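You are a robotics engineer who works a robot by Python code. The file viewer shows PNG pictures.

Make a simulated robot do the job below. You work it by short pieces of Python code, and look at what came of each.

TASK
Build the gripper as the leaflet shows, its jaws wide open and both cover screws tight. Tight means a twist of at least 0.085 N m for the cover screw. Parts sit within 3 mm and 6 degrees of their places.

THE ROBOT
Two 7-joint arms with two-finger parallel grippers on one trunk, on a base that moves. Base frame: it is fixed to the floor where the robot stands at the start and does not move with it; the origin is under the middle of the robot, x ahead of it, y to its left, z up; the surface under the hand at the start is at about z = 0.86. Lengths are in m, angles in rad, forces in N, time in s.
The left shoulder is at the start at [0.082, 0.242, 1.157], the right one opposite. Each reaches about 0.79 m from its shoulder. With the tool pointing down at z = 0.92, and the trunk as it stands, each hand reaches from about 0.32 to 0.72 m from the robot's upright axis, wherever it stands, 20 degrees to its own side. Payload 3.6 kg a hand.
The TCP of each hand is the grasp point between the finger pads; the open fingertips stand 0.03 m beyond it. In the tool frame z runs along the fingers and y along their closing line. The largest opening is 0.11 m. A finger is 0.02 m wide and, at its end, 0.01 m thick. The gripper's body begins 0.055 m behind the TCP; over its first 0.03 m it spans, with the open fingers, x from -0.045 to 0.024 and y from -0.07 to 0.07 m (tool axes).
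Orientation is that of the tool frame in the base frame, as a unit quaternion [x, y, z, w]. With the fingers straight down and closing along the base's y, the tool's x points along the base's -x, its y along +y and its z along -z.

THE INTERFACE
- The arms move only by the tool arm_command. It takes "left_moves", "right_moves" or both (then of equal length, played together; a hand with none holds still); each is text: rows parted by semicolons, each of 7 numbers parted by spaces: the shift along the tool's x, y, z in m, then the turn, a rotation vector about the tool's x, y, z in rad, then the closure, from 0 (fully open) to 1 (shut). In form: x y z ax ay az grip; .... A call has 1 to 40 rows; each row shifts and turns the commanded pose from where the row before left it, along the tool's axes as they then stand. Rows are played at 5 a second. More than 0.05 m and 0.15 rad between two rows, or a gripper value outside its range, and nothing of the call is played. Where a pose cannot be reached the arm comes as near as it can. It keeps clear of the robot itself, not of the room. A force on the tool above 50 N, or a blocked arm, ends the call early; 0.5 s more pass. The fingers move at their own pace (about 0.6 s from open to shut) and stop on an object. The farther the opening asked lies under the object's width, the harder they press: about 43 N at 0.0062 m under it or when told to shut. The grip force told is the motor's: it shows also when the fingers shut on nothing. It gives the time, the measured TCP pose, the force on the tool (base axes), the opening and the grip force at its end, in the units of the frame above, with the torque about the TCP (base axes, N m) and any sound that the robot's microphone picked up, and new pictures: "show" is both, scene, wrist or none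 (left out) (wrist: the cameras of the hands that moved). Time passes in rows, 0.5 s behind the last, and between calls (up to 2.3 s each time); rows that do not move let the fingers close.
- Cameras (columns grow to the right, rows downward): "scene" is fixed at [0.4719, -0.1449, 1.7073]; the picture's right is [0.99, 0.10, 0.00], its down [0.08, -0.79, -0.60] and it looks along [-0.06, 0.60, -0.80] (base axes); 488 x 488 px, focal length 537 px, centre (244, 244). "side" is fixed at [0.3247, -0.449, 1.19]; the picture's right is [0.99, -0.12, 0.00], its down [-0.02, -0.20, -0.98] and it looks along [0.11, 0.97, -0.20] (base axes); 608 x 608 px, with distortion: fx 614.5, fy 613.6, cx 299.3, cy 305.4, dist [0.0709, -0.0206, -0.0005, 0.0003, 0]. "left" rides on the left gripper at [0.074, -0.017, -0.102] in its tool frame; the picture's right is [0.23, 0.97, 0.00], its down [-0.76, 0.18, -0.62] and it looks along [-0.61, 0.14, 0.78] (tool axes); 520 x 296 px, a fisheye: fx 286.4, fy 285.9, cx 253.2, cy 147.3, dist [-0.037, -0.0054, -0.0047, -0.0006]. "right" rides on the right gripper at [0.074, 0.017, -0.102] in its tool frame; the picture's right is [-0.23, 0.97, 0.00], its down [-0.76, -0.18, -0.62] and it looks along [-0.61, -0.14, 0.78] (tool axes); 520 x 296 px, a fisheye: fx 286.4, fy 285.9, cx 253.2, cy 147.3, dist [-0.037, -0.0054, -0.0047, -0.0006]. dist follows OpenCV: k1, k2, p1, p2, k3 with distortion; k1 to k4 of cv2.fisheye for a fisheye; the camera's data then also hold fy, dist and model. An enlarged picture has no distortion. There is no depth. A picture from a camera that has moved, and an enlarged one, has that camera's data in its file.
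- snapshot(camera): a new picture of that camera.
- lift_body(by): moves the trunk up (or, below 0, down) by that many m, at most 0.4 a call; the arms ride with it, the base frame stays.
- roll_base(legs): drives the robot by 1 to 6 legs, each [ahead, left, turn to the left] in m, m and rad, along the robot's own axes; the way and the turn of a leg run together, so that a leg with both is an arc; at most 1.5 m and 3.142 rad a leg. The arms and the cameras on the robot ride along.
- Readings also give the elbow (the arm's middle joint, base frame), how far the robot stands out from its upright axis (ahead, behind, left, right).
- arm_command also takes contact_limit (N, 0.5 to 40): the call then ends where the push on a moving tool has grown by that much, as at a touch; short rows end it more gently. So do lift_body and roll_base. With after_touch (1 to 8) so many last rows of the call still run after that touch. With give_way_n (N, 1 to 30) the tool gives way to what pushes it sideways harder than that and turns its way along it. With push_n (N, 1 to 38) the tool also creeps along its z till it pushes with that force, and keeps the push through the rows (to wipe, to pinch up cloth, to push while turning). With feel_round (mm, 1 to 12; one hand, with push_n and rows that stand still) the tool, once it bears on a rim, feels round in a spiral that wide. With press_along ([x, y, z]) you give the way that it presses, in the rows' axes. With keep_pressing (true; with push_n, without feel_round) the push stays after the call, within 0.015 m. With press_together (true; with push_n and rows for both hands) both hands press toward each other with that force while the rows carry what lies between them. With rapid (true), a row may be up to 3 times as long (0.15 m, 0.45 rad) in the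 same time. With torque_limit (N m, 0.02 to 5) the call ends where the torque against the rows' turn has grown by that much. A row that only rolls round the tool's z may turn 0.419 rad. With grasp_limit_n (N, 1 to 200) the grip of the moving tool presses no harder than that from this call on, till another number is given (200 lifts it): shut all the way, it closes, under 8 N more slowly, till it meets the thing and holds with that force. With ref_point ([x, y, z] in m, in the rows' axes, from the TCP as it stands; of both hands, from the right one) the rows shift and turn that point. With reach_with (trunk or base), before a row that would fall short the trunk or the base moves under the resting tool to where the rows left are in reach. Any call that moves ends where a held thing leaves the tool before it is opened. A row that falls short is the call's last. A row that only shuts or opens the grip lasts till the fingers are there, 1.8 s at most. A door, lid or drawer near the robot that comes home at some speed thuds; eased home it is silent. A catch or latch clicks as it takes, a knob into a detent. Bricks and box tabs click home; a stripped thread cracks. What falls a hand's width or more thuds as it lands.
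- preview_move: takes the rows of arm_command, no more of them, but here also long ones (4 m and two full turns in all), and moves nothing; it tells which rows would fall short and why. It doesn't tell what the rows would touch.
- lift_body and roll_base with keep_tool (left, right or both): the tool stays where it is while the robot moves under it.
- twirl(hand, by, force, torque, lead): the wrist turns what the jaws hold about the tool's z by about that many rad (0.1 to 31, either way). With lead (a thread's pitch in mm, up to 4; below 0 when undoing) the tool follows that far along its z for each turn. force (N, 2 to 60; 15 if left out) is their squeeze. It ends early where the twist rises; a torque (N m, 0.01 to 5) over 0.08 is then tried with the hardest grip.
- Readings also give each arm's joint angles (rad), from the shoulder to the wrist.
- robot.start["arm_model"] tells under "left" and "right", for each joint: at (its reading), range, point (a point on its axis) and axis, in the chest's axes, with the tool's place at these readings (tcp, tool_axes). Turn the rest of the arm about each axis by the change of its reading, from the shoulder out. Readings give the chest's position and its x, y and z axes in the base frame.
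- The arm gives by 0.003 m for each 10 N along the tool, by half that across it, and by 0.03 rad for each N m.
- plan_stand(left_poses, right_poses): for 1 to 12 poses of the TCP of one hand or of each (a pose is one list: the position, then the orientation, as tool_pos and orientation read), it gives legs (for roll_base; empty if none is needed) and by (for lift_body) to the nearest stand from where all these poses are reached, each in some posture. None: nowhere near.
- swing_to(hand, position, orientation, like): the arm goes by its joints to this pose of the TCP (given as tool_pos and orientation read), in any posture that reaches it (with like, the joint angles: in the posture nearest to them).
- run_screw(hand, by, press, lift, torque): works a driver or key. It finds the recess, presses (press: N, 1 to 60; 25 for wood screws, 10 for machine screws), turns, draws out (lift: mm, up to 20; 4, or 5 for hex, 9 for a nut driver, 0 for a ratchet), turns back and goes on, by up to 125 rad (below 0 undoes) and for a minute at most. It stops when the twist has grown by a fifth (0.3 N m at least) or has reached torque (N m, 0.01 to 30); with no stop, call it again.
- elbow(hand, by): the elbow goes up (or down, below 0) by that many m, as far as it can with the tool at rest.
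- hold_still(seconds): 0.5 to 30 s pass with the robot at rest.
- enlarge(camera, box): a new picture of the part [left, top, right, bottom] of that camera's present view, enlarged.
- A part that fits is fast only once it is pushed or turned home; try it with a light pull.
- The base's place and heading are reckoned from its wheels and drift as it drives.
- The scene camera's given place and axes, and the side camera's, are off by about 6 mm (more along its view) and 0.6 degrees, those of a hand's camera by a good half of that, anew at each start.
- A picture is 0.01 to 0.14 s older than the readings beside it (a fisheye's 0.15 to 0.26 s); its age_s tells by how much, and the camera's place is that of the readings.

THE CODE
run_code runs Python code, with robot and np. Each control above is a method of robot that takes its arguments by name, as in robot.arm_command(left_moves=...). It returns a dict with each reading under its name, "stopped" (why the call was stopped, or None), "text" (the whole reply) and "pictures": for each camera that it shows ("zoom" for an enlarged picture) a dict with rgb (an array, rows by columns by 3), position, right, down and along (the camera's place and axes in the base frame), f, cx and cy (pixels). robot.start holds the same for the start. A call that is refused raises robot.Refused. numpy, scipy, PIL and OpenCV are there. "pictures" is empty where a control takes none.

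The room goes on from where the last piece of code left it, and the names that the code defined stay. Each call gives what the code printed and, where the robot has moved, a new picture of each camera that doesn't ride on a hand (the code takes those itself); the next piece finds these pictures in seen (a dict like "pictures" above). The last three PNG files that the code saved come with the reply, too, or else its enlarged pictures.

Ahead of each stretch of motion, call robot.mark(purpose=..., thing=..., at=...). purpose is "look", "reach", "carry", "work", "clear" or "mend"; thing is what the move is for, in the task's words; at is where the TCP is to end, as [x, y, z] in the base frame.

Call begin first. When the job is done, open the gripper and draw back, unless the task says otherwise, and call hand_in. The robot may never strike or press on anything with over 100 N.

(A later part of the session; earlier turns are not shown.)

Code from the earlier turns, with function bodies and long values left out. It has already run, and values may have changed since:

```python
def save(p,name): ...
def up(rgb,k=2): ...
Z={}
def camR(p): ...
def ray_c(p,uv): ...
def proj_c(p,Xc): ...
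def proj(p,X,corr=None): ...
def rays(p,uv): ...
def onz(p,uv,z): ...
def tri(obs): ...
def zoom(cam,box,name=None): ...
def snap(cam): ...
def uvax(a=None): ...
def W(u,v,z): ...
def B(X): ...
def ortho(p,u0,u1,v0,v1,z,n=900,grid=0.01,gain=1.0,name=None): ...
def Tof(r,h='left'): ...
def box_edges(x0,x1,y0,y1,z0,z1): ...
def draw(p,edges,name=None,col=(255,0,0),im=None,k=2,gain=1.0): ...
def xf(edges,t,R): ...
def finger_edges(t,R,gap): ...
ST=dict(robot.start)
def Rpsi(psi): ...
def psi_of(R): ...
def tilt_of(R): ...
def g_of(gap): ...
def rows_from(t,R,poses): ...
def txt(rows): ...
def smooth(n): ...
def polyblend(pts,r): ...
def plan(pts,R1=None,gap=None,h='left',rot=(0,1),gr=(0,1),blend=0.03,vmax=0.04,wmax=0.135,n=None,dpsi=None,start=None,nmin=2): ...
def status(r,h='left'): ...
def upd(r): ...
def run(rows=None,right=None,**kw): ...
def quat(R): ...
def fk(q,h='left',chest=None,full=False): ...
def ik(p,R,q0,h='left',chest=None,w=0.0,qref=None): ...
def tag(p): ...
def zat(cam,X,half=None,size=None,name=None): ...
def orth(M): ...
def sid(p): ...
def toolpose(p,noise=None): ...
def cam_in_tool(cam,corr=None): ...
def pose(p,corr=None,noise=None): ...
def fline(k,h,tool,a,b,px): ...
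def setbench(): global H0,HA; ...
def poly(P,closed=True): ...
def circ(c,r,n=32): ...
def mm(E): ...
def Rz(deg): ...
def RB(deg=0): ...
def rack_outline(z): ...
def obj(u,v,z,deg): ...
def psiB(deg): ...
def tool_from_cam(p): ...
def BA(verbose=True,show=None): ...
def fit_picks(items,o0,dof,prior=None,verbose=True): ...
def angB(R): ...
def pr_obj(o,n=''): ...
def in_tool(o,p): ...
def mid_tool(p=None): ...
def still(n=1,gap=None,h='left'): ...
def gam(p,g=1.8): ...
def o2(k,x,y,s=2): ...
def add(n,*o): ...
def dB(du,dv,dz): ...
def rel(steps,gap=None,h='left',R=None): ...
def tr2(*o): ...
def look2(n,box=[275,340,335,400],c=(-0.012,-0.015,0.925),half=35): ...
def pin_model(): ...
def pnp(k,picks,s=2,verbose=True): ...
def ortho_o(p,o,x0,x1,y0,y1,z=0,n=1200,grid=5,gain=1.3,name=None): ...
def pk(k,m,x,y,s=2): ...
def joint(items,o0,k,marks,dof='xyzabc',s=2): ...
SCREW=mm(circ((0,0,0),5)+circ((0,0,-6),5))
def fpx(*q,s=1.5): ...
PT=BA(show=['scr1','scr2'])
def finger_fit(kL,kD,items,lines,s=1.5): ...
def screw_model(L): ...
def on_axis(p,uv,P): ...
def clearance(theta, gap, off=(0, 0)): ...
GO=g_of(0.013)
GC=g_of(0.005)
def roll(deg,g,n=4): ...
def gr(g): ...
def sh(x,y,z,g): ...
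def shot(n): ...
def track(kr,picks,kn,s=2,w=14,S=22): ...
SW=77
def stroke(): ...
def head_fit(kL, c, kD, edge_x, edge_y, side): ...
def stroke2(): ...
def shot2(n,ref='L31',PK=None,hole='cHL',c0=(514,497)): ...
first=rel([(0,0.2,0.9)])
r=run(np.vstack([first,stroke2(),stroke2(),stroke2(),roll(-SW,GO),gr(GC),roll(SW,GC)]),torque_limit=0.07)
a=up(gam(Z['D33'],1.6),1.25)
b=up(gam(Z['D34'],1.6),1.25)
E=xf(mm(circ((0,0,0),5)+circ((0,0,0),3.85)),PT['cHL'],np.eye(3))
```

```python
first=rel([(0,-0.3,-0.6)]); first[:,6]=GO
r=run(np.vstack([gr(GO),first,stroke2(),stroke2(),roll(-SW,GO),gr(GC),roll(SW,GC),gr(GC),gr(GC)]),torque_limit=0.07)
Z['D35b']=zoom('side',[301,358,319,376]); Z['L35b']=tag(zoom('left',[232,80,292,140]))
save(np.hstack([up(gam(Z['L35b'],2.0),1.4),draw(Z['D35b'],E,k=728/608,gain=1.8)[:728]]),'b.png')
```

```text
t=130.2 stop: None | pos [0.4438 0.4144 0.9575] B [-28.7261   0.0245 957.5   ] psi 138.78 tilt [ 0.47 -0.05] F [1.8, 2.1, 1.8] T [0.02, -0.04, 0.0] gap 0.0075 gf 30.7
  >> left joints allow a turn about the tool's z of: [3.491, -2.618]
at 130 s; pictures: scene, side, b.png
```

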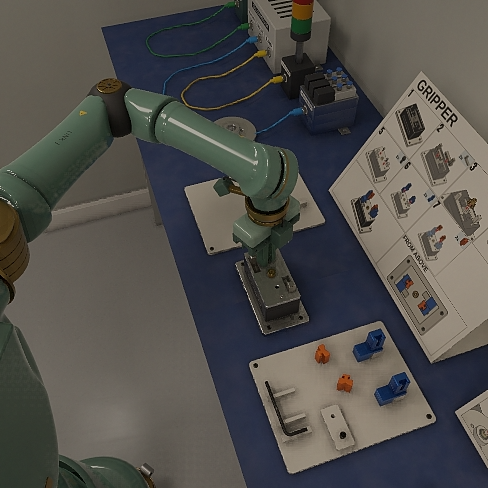

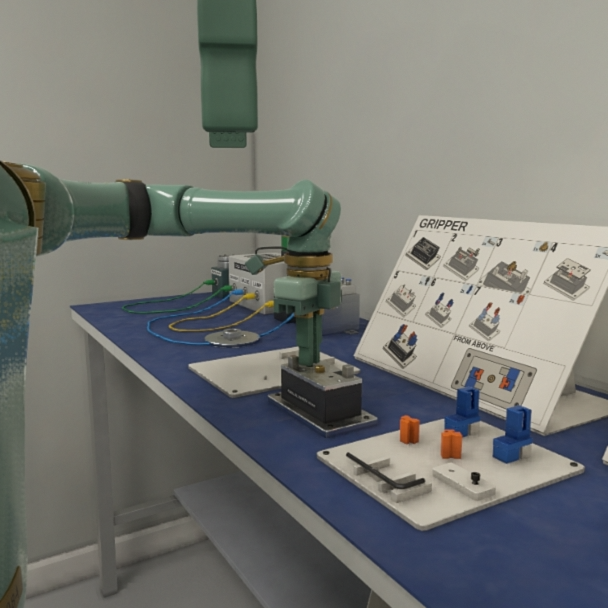

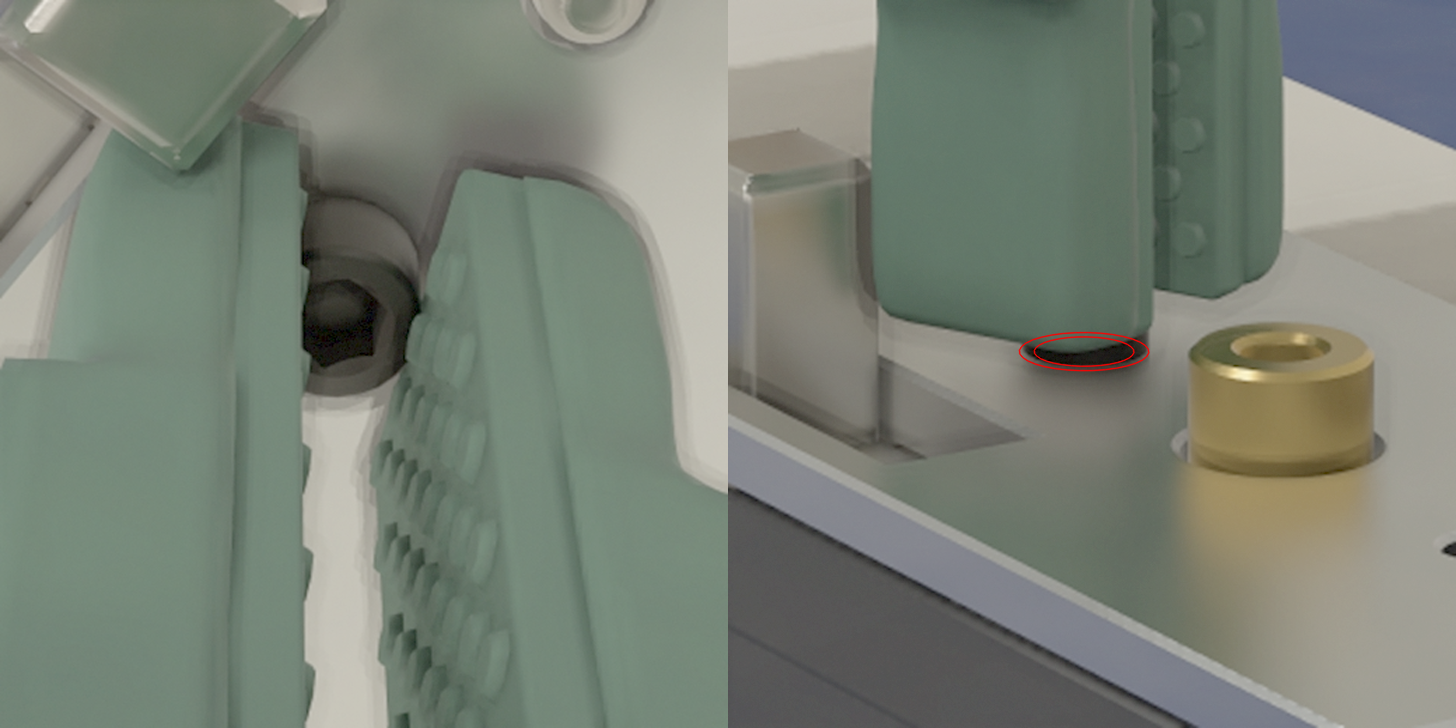

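```python
def stroke3(n=6): return np.vstack([gr(GO),roll(-SW,GO),gr(GC),roll(SW,GC,n)])
r=run(np.vstack([stroke3(),stroke3(),stroke3(),gr(GC),gr(GC)]),torque_limit=0.07)
print(r['text'])
Z['D36b']=zoom('side',[301,358,319,376]); Z['L36b']=tag(zoom('left',[232,80,292,140]))
save(np.hstack([up(gam(Z['L36b'],2.0),1.4),draw(Z['D36b'],E,k=728/608,gain=1.8)[:728]]),'b.png')
```

```text
t=140.0 stop: stopped in row 33 (left hand): the torque grew by the amount asked; the commanded pose is now the measured one | pos [0.4434 0.4147 0.9556] B [-29.1642  -0.2165 955.6   ] psi 191.36 tilt [-0.11 -0.01] F [-1.7, -0.6, -0.1] T [-0.01, 0.02, 0.03] gap 0.0075 gf 29.6
  >> left joints allow a turn about the tool's z of: [4.363, -1.571] / stopped in row 33 (left hand): the torque grew by the amount asked; the commanded pose is now the measured one
time_s: 140.0
left_tool_pos: [0.4434, 0.4147, 0.9556]
left_orientation: [-0.099, 0.995, 0.0, -0.001]
left_contact_force: [-1.7, -0.6, -0.1]
left_torque: [-0.01, 0.02, 0.03]
left_finger_gap: 0.0075
left_gripper_force: 29.6
left_joint angles: [1.627, 1.333, -1.477, 1.88, 2.15, -1.899, 1.354]
left_elbow: [0.1824, 0.5394, 1.149]
right_tool_pos: [0.3283, -0.1412, 1.239]
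right_orientation: [0.0, 1.0, -0.001, 0.0]
right_contact_force: [0.4, -0.3, -0.5]
right_torque: [0.0, 0.02, 0.02]
right_finger_gap: 0.11
right_gripper_force: 0.1
right_joint angles: [2.571, 0.667, -1.567, 1.97, -1.539, 2.208, -2.532]
right_elbow: [0.2595, -0.412, 1.3517]
left joints allow a turn about the tool's z of: [4.363, -1.571]
trunk travel left (down, up): [-0.275, 0.488]
robot x, y, heading: [-0.0012, -0.0046, -0.004]
stands out: [0.501, 0.284, 0.603, 0.471]
chest position: [0.0614, 0.0006, 1.1625]
chest axes: [[0.9853, 0.0, -0.1709], [0.0, 1.0, -0.0002], [0.1709, 0.0002, 0.9853]]
stopped in row 33 (left hand): the torque grew by the amount asked; the commanded pose is now the measured one
at 140 s; pictures: scene, side, b.png
```

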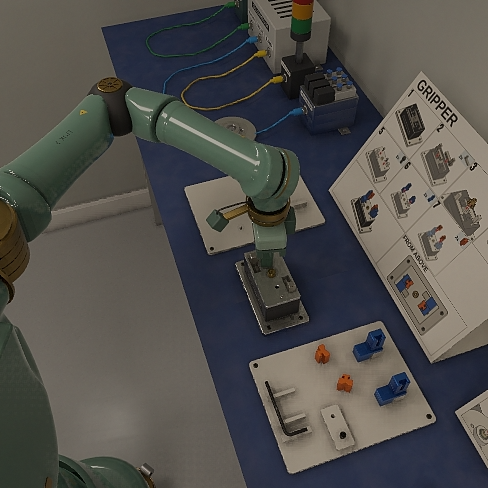

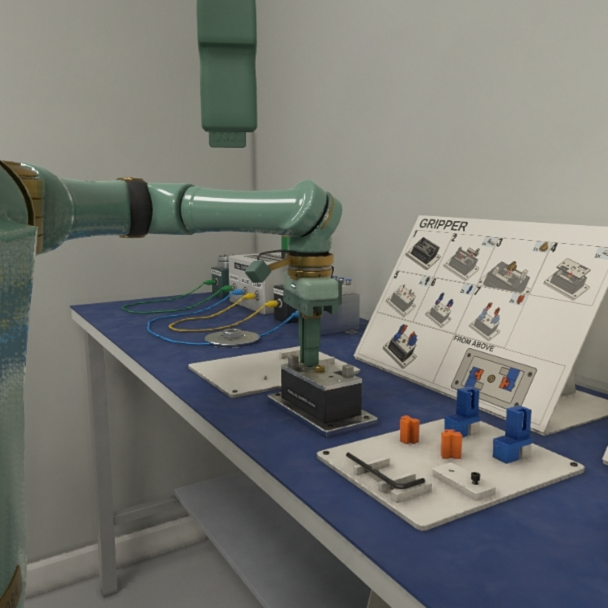

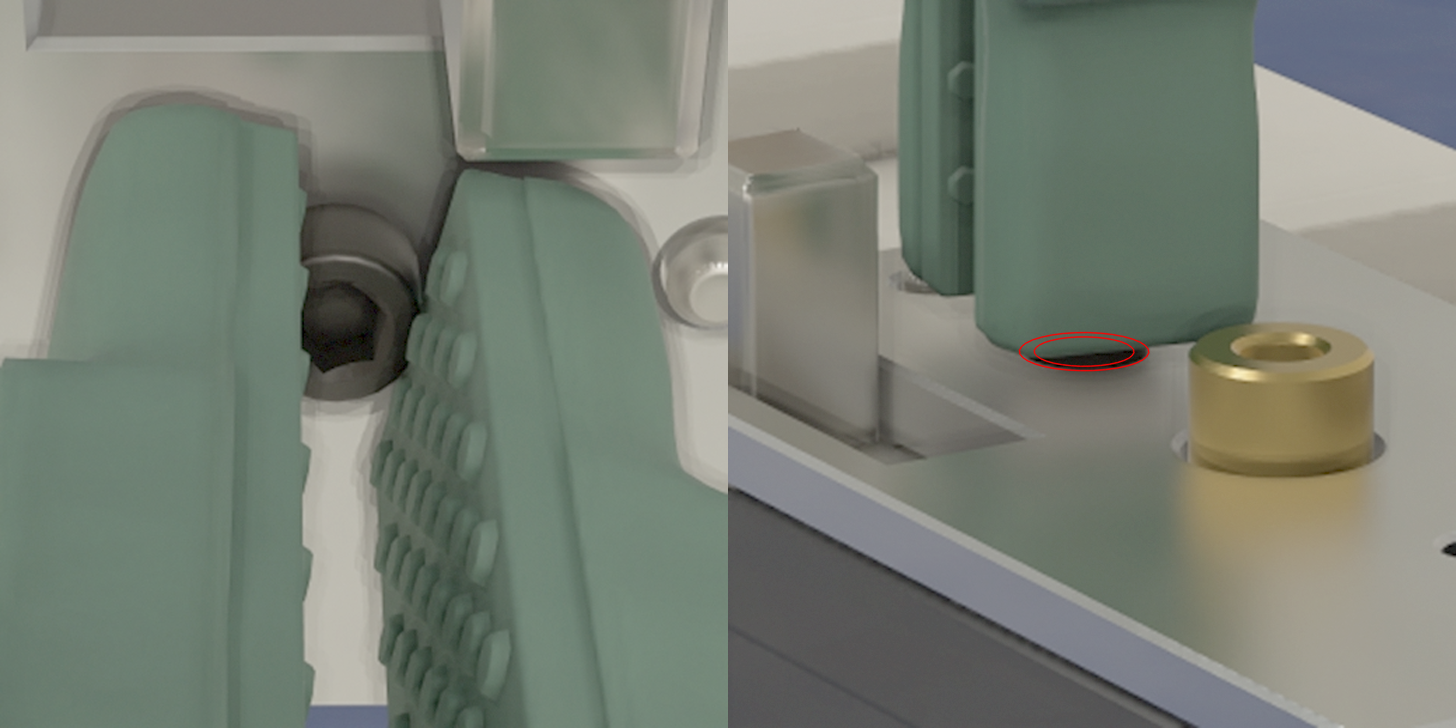

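```python
r=run(np.vstack([gr(1.0)]+[np.array([[0,0,0,0,0,0.05,1.0]])]*15+[gr(1.0)]*3),torque_limit=0.15)
Z['L37b']=tag(zoom('left',[232,80,292,140]))
save(np.hstack([up(gam(Z['L36b'],2.0),1.4),up(gam(Z['L37b'],2.0),1.4)]),'b.png')
```

```text
t=147.1 stop: None | pos [0.4436 0.4134 0.9557] B [-27.8971  -0.5695 955.7   ] psi 148.68 tilt [ 0.22 -0.06] F [-1.3, 2.6, 0.8] T [0.07, 0.03, 0.08] gap 0.0082 gf 31.1
  >> left joints allow a turn about the tool's z of: [3.665, -2.443]
at 147 s; pictures: scene, side, b.png
```

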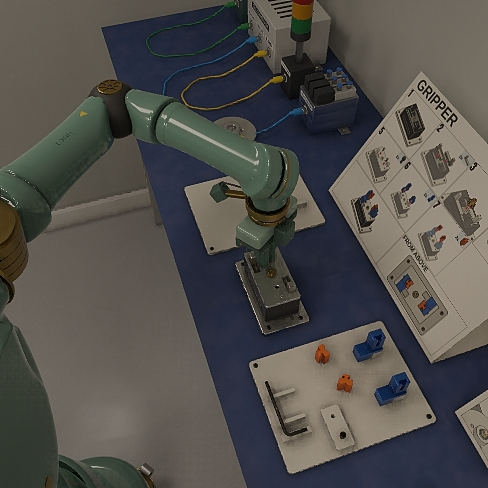

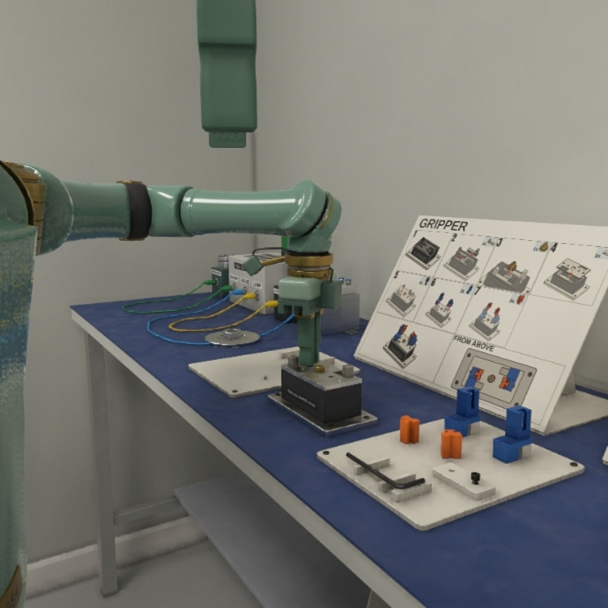

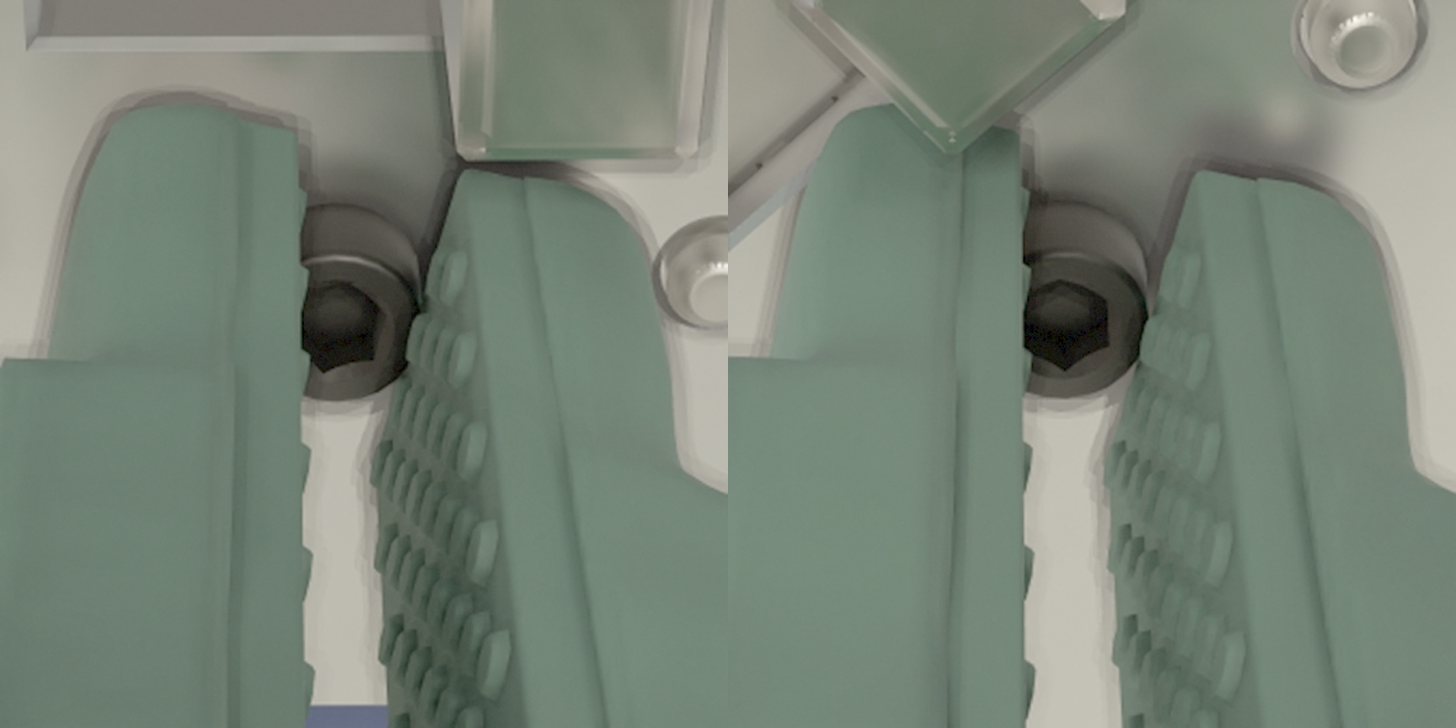

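```python
th=angB(Tof(ST)[1])-270; print('theta',th)
back=8-th
down=rel([(0,0,-0.9)]); down[:,6]=GO
r=run(np.vstack([gr(GO),roll(-back,GO),down,gr(1.0),gr(1.0),gr(1.0)]),grasp_limit_n=200)
Z['L38b']=tag(zoom('left',[232,80,292,140])); Z['D38b']=zoom('side',[301,358,319,376])
r=run(np.vstack([np.array([[0,0,0,0,0,0.1,1.0]])]*6+[gr(1.0)]*4),torque_limit=0.17)
Z['L39b']=tag(zoom('left',[232,80,292,140]))
save(np.hstack([up(gam(Z['L38b'],2.0),1.4),up(gam(Z['L39b'],2.0),1.4)]),'b.png')
draw(Z['D38b'],E,'c.png',k=1.2,gain=1.8);
```

```text
theta -55.63933797951003
t=149.7 stop: None | pos [0.4433 0.4129 0.9564] B [-27.565   -1.0488 956.4   ] psi 212.52 tilt [0.22 0.06] F [1.3, -0.3, 1.7] T [0.01, -0.08, 0.07] gap 0.0079 gf 42.9
  >> left joints allow a turn about the tool's z of: [4.712, -1.222]
t=153.4 stop: None | pos [0.4428 0.4134 0.9553] B [-28.2265  -1.2985 955.3   ] psi 177.94 tilt [0.   0.23] F [-2.1, 3.0, 1.9] T [0.04, 0.06, 0.08] gap 0.0084 gf 43.2
  >> left joints allow a turn about the tool's z of: [4.189, -1.92]
at 153 s; pictures: scene, side, b.png, c.png
```

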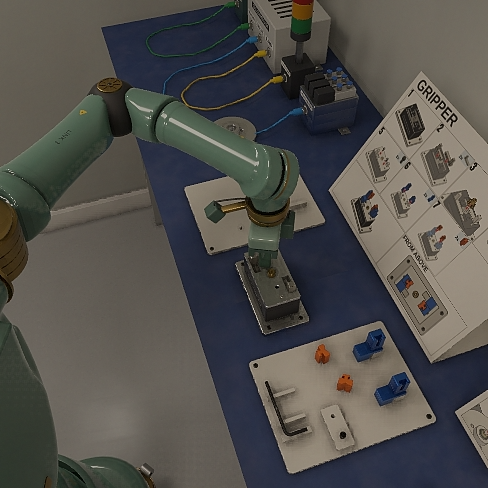

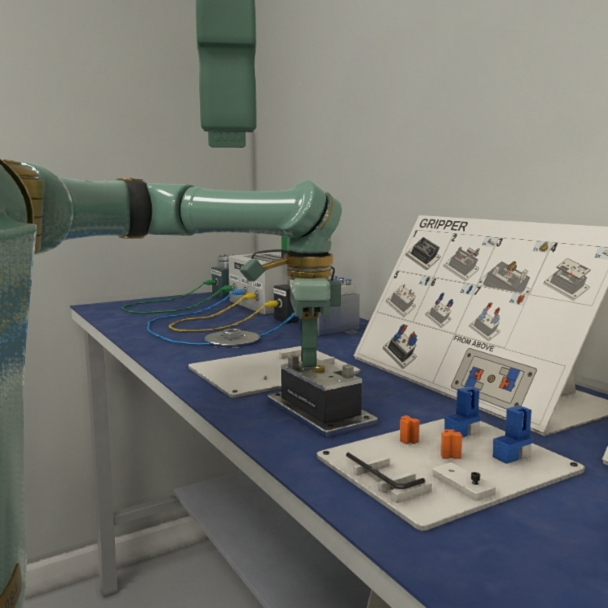

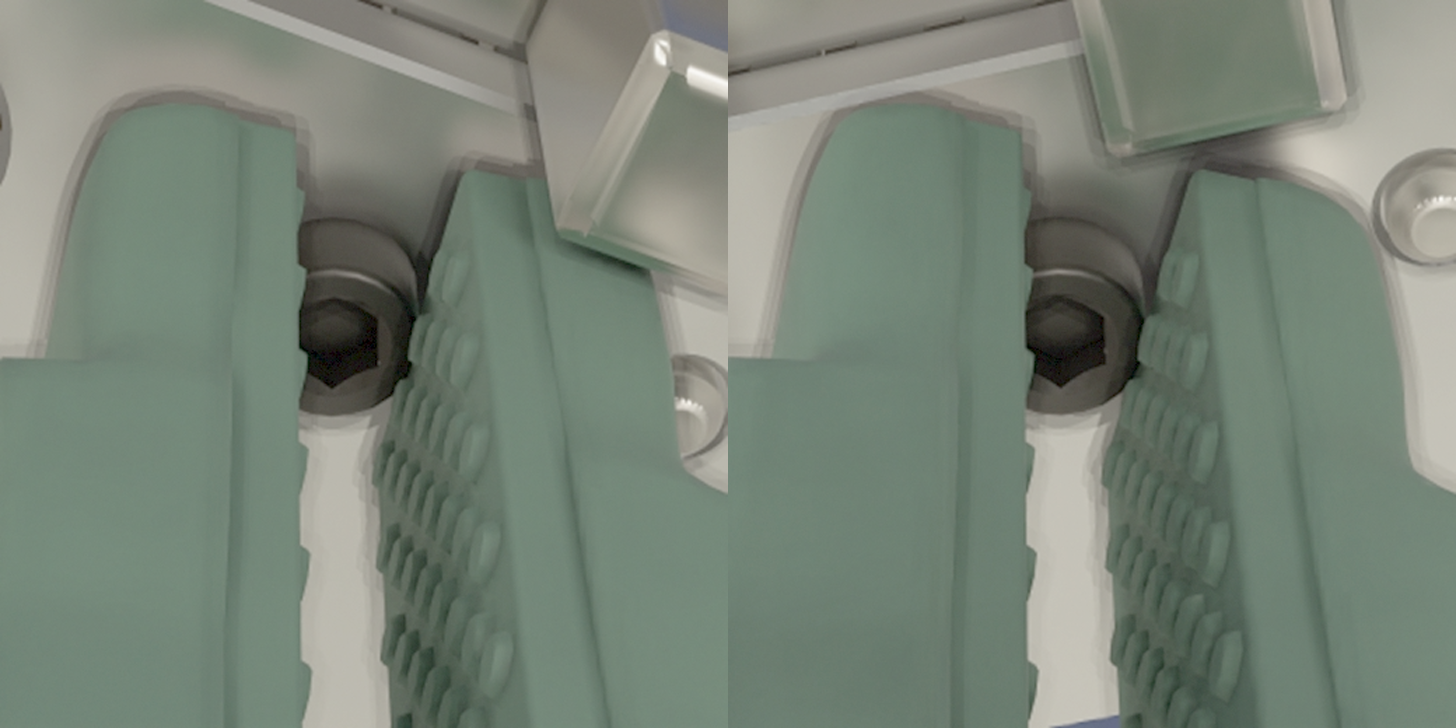

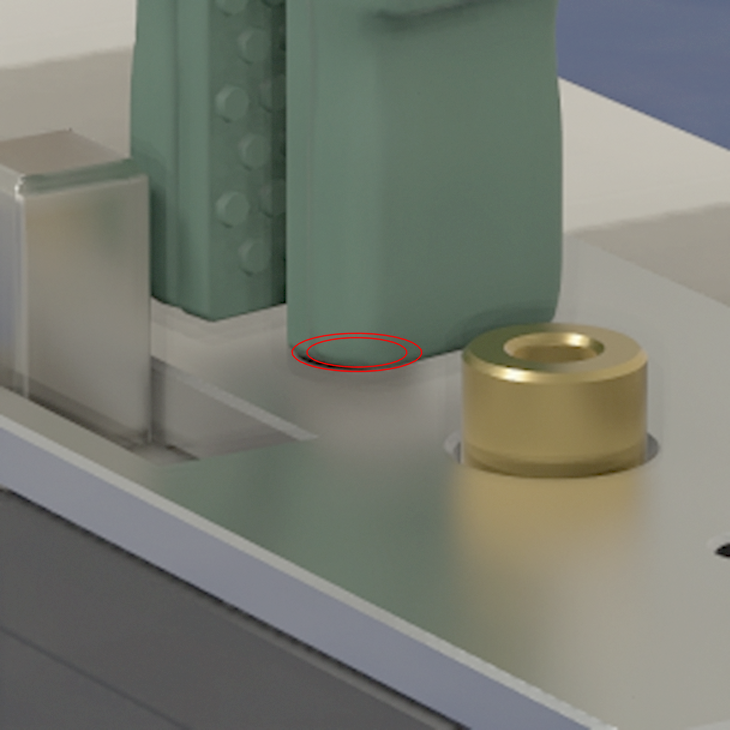

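```python
r=run(np.vstack([np.array([[0,0,0,0,0,0.1,1.0]])]*6+[gr(1.0)]*4),torque_limit=0.12)
Z['L40b']=tag(zoom('left',[232,80,292,140]))
save(np.hstack([up(gam(Z['L39b'],2.0),1.4),up(gam(Z['L40b'],2.0),1.4)]),'b.png')
```

```text
t=154.2 stop: stopped in row 2 (left hand): the torque grew by the amount asked; the commanded pose is now the measured one | pos [0.4451 0.414  0.956 ] B [-27.8263   1.0445 956.    ] psi 175.07 tilt [-0.11  0.  ] F [-0.5, 0.2, 1.7] T [-0.04, 0.04, 0.01] gap 0.0084 gf 43.1
  >> left joints allow a turn about the tool's z of: [4.189, -1.92] / stopped in row 2 (left hand): the torque grew by the amount asked; the commanded pose is now the measured one
at 154 s; pictures: scene, side, b.png
```

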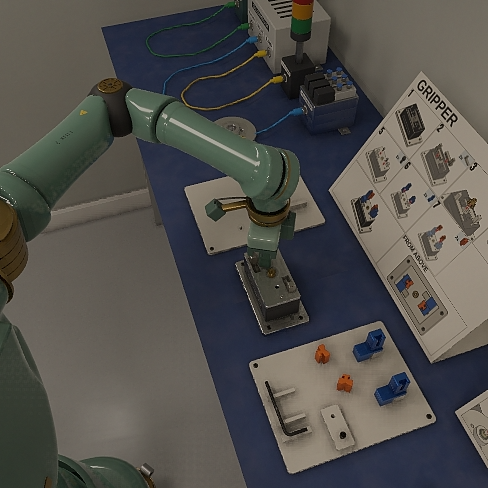

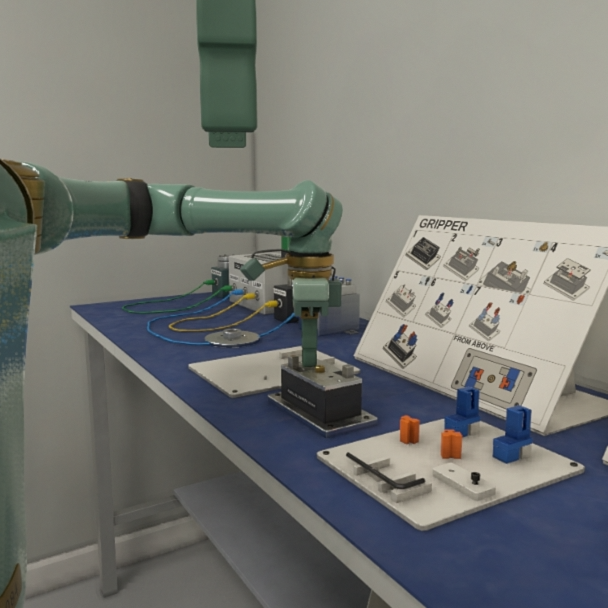

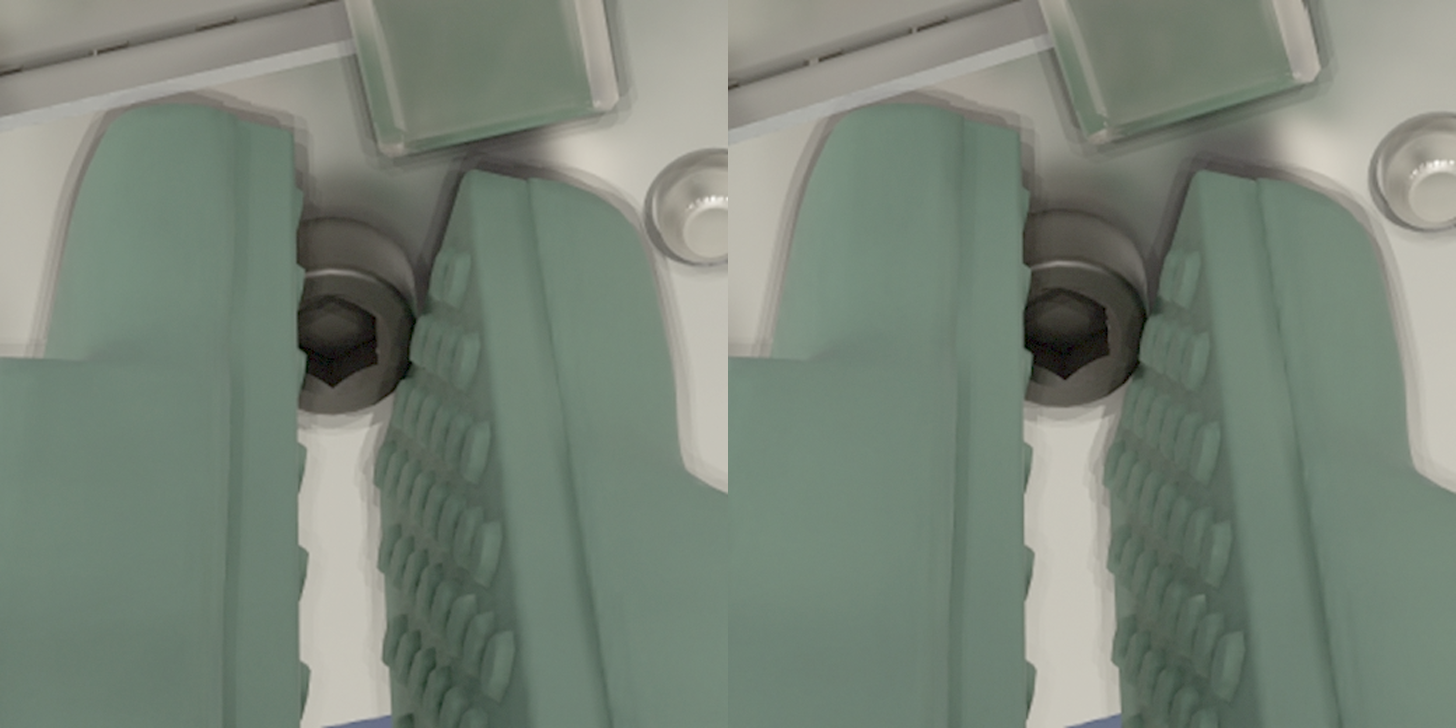

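```python
r=run(np.vstack([np.array([[0,0,0,0,0,0.05,1.0]])]*11),torque_limit=0.17)
Z['L41b']=tag(zoom('left',[232,80,292,140]))
save(np.hstack([up(gam(Z['L40b'],2.0),1.4),up(gam(Z['L41b'],2.0),1.4)]),'b.png')
```

```text
t=155.1 stop: stopped in row 3 (left hand): the torque grew by the amount asked; the commanded pose is now the measured one | pos [0.4449 0.414  0.9561] B [-27.9086   0.8622 956.1   ] psi 173.46 tilt [-0.11  0.01] F [-0.6, -1.7, 0.3] T [0.05, 0.01, 0.04] gap 0.0084 gf 43.2
  >> left joints allow a turn about the tool's z of: [4.538, -1.92] / stopped in row 3 (left hand): the torque grew by the amount asked; the commanded pose is now the measured one
at 155 s; pictures: scene, side, b.png
```

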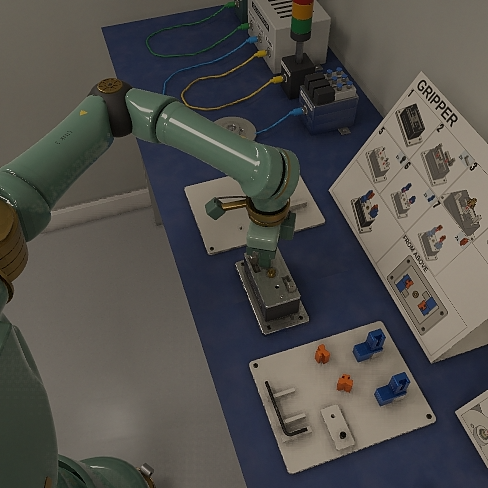

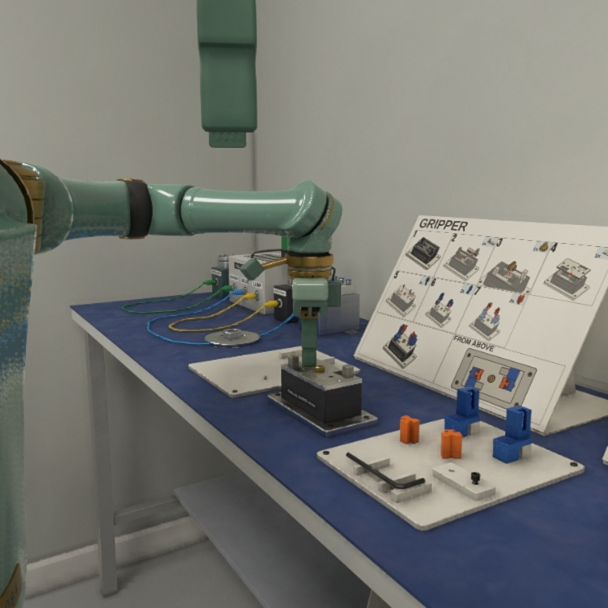

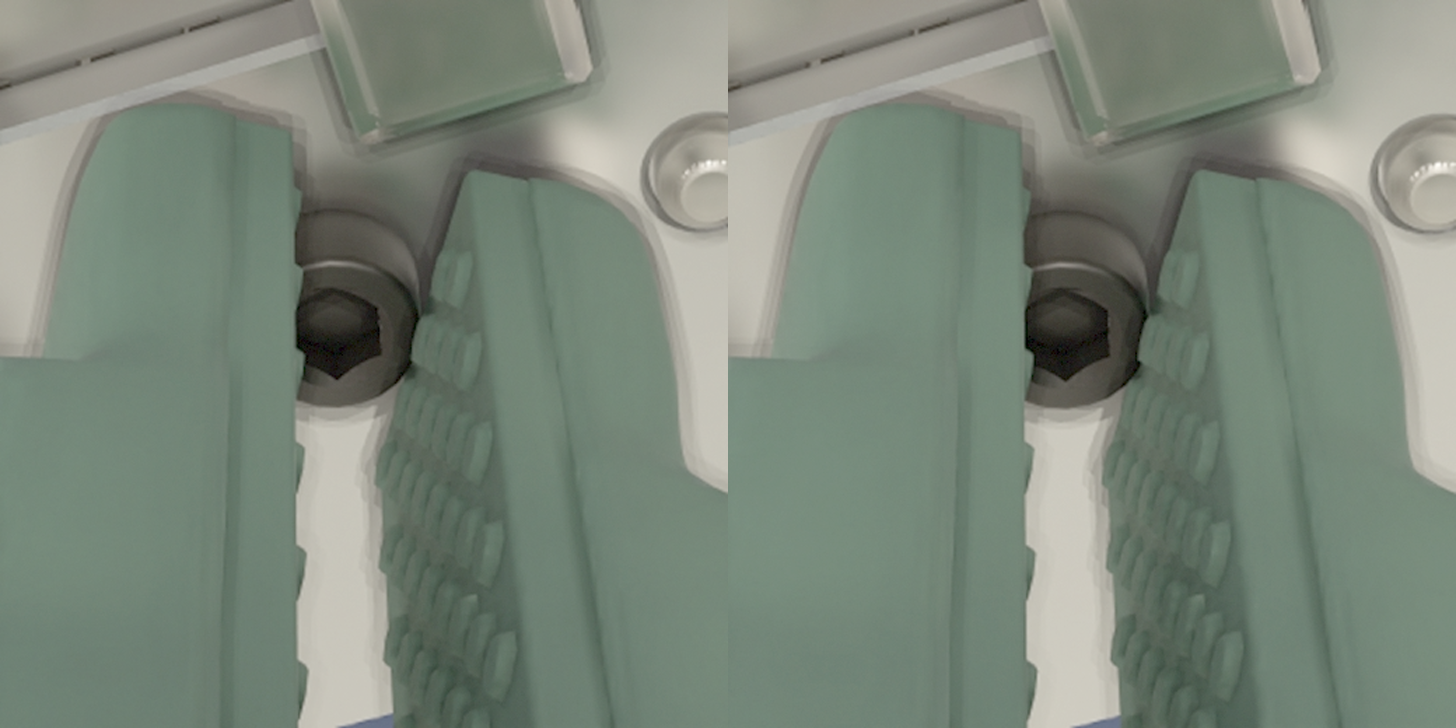

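```python
robot.mark(purpose='clear',thing='first cover screw',at=list(W(-0.028,0,0.985)))
r=run(gr(g_of(0.0135)))
gS=PT['scr2']+[0,0,0.0243]
robot.mark(purpose='reach',thing='second cover screw',at=list(gS))
T=(W(-0.028,0,0.9535),Tof(ST)[1]); t0=T[0]
rows=plan([t0+[0,0,0.04],gS+[0,0,0.075],gS+[0,0,0.016]],Rpsi(psiB(282)),start=T,gap=0.022,rot=(0.25,0.85),gr=(0.3,0.6),blend=[0.015,0.05],vmax=0.04)
rows=np.vstack([rows,gr(rows[-1,6])])
print(len(rows),robot.preview_move(left_moves=txt(rows))['text'])
r=run(rows); T=mid_tool(); pr_obj(T,'tool')
Z['L42']=tag(zoom('left',[150,0,400,200])); Z['L42b']=tag(zoom('left',[215,65,305,155])); save(up(gam(Z['L42b'],1.5)),'a.png')
Z['D42']=zoom('side',[445,435,505,495])
im=draw(Z['D42'],xf(SCREW,PT['scr2'],np.eye(3)),k=1.5,gain=1.4); draw(Z['D42'],finger_edges(*T,ST['left_finger_gap']),'b.png',col=(0,255,255),im=im,k=1.5)
Z['D42h']=zoom('side',[285,345,355,415]); save(up(gam(Z['D42h'],1.4),1.5),'c.png')
```

```text
t=155.7 stop: None | pos [0.4451 0.4143 0.9561] B [-28.0997   1.168  956.1   ] psi 173.58 tilt [-0.11  0.01] F [0.3, 0.8, -0.8] T [0.02, 0.01, -0.01] gap 0.0131 gf 0.1
  >> left joints allow a turn about the tool's z of: [4.538, -1.92]
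15 every row is in reach
t=159.0 stop: None | pos [0.5804 0.1323 0.9269] B [284.5958   8.3519 926.9   ] psi 215.86 tilt [0.22 0.07] F [0.7, -0.2, -0.4] T [0.04, 0.01, -0.01] gap 0.0212 gf 0.0
  >> left joints allow a turn about the tool's z of: [5.411, -1.396]
cam-TCP [ 1.33 -1.34 -0.54] [ 0.11 -0.1  -0.01]
tool B [285.65   8.75 926.58] ang 281.53 tilt [-0.01  0.31]
at 159 s; pictures: scene, side, a.png, b.png, c.png
```

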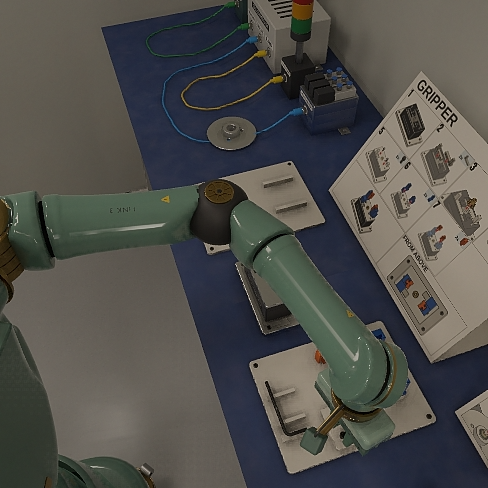

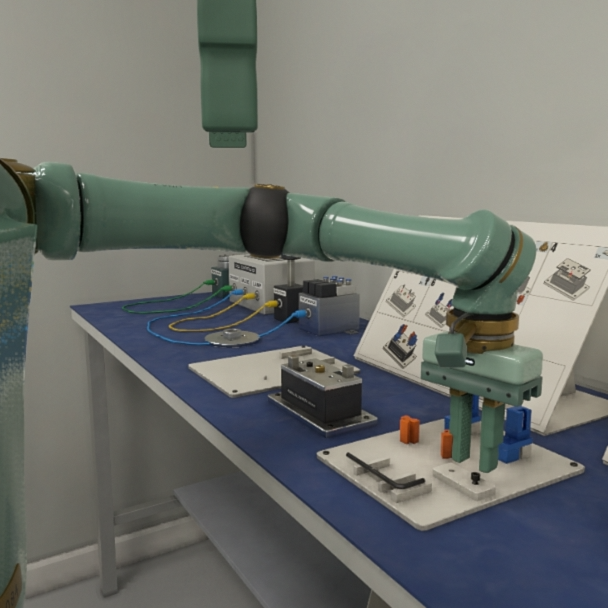

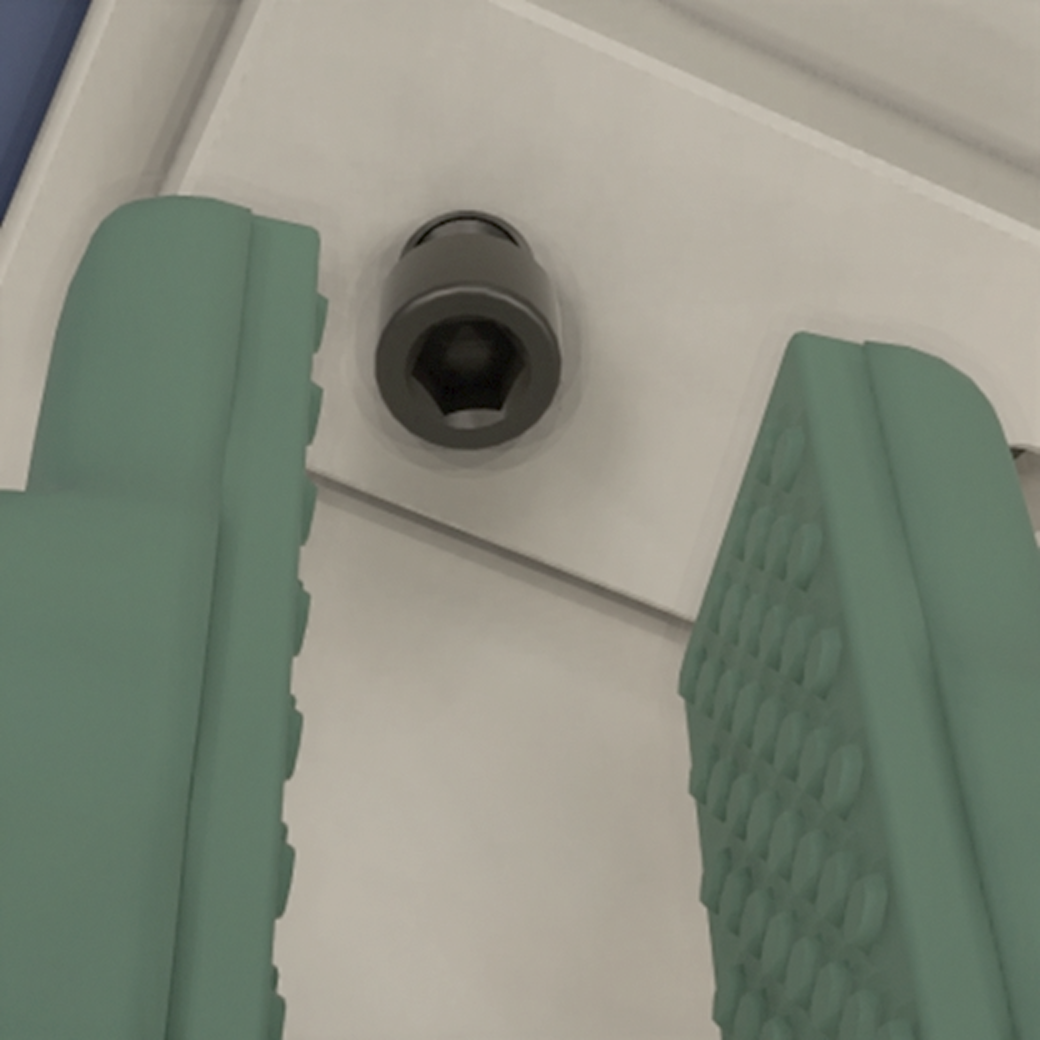

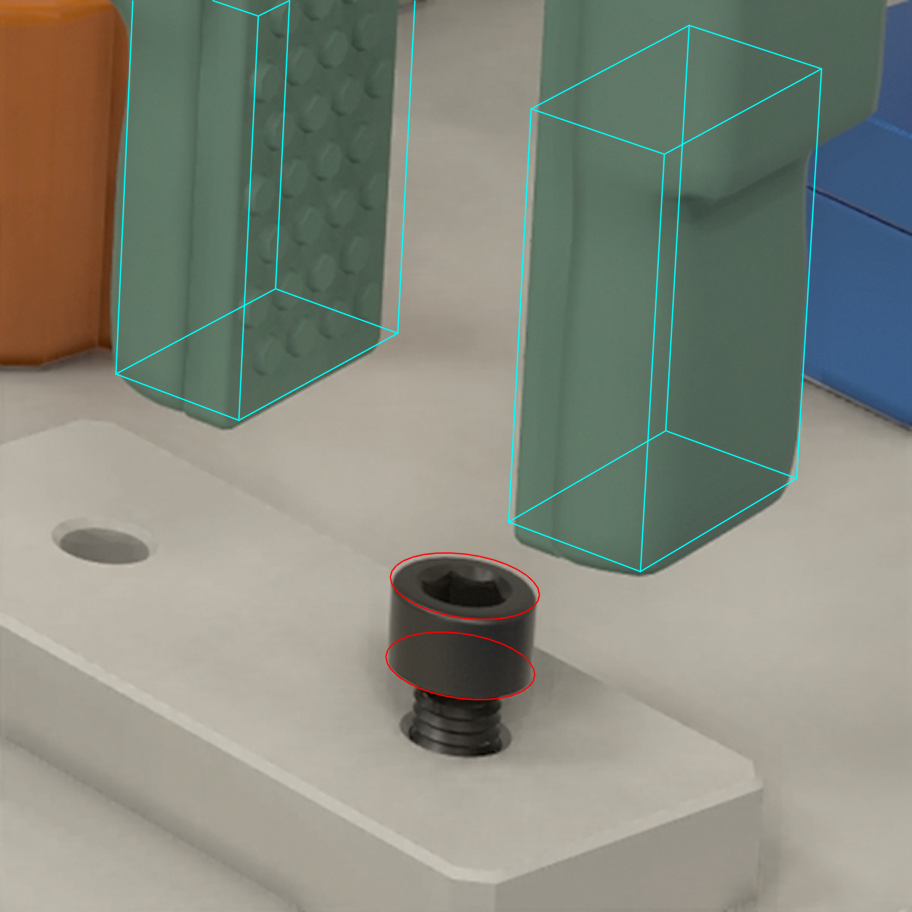

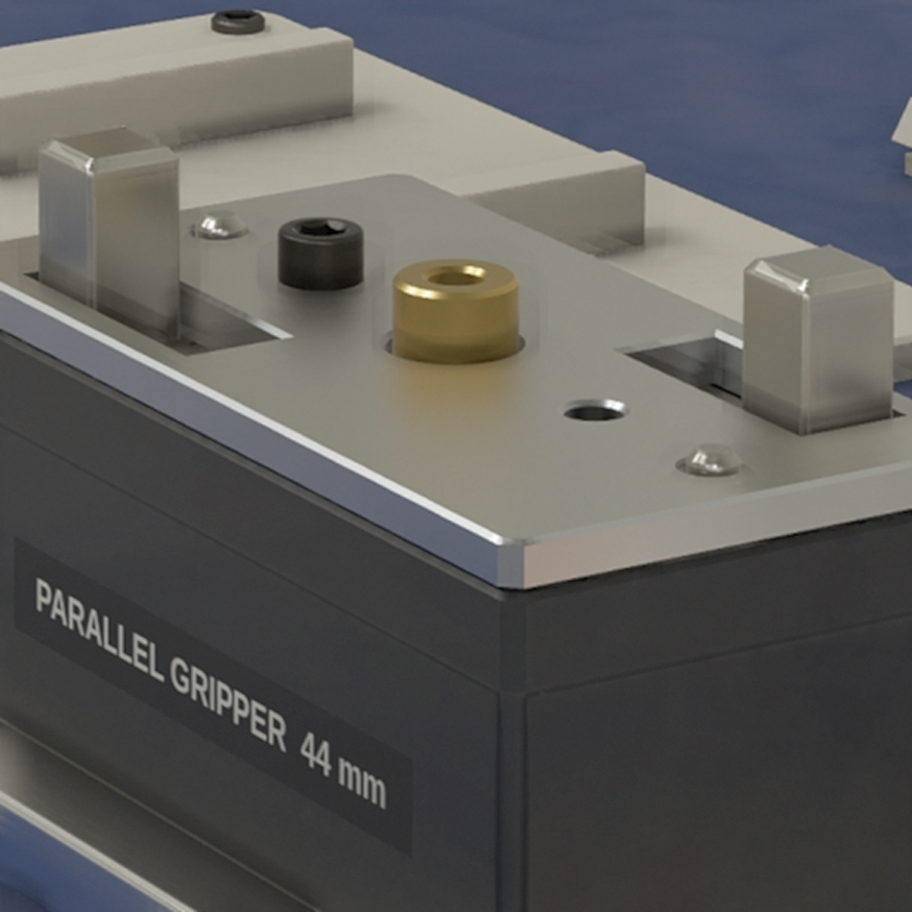

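```python
T=finger_fit('L42b','D42',[('scr2',468,368)],[((9,11.6,30),233,430),((-9,11.6,30),380,345),((9,-11.6,30),516,538)])
pr_obj(T,'tool'); print((PT['scr2']-T[0])@T[1]*1e3)
gS=PT['scr2']+[0,0,0.0243]
rows=plan([gS+[0,0,0.008],gS],Rpsi(psiB(282)),start=T,gap=0.017,vmax=0.006,blend=0.005)
rows=np.vstack([rows,gr(g_of(0.017)),gr(g_of(0.003)),gr(g_of(0.003))])
r=run(rows); T=mid_tool(); pr_obj(T,'tool')
Z['L43']=tag(zoom('left',[232,80,292,140])); Z['D43']=zoom('side',[445,435,505,495])
save(np.hstack([up(gam(Z['L43'],2.0),1.4),up(gam(Z['D43'],1.6),728/608)[:728]]),'b.png')
```

```text
res [ 1.1 -0.6 -1.2 -0.7 -2.1  0.8  1.4  0.1 -0.1 -0.1 -0.6  0.1  0.1 -0.2]
tool B [285.52   8.33 925.4 ] ang 281.52 tilt [-0.01  0.29]
[-0.8608 -1.592  40.5249]
t=160.9 stop: None | pos [0.583  0.1283 0.9099] B [289.3116   9.0743 909.9   ] psi 216.83 tilt [-0.33 -0.11] F [-0.6, 0.0, 0.3] T [-0.02, 0.0, 0.03] gap 0.0088 gf 23.4
  >> left joints allow a turn about the tool's z of: [5.236, -1.396]
cam-TCP [-0.51  1.32 -0.12] [ 0.11 -0.06 -0.  ]
tool B [288.46   9.12 909.83] ang 282.52 tilt [-0.08 -0.28]
at 161 s; pictures: scene, side, b.png
```

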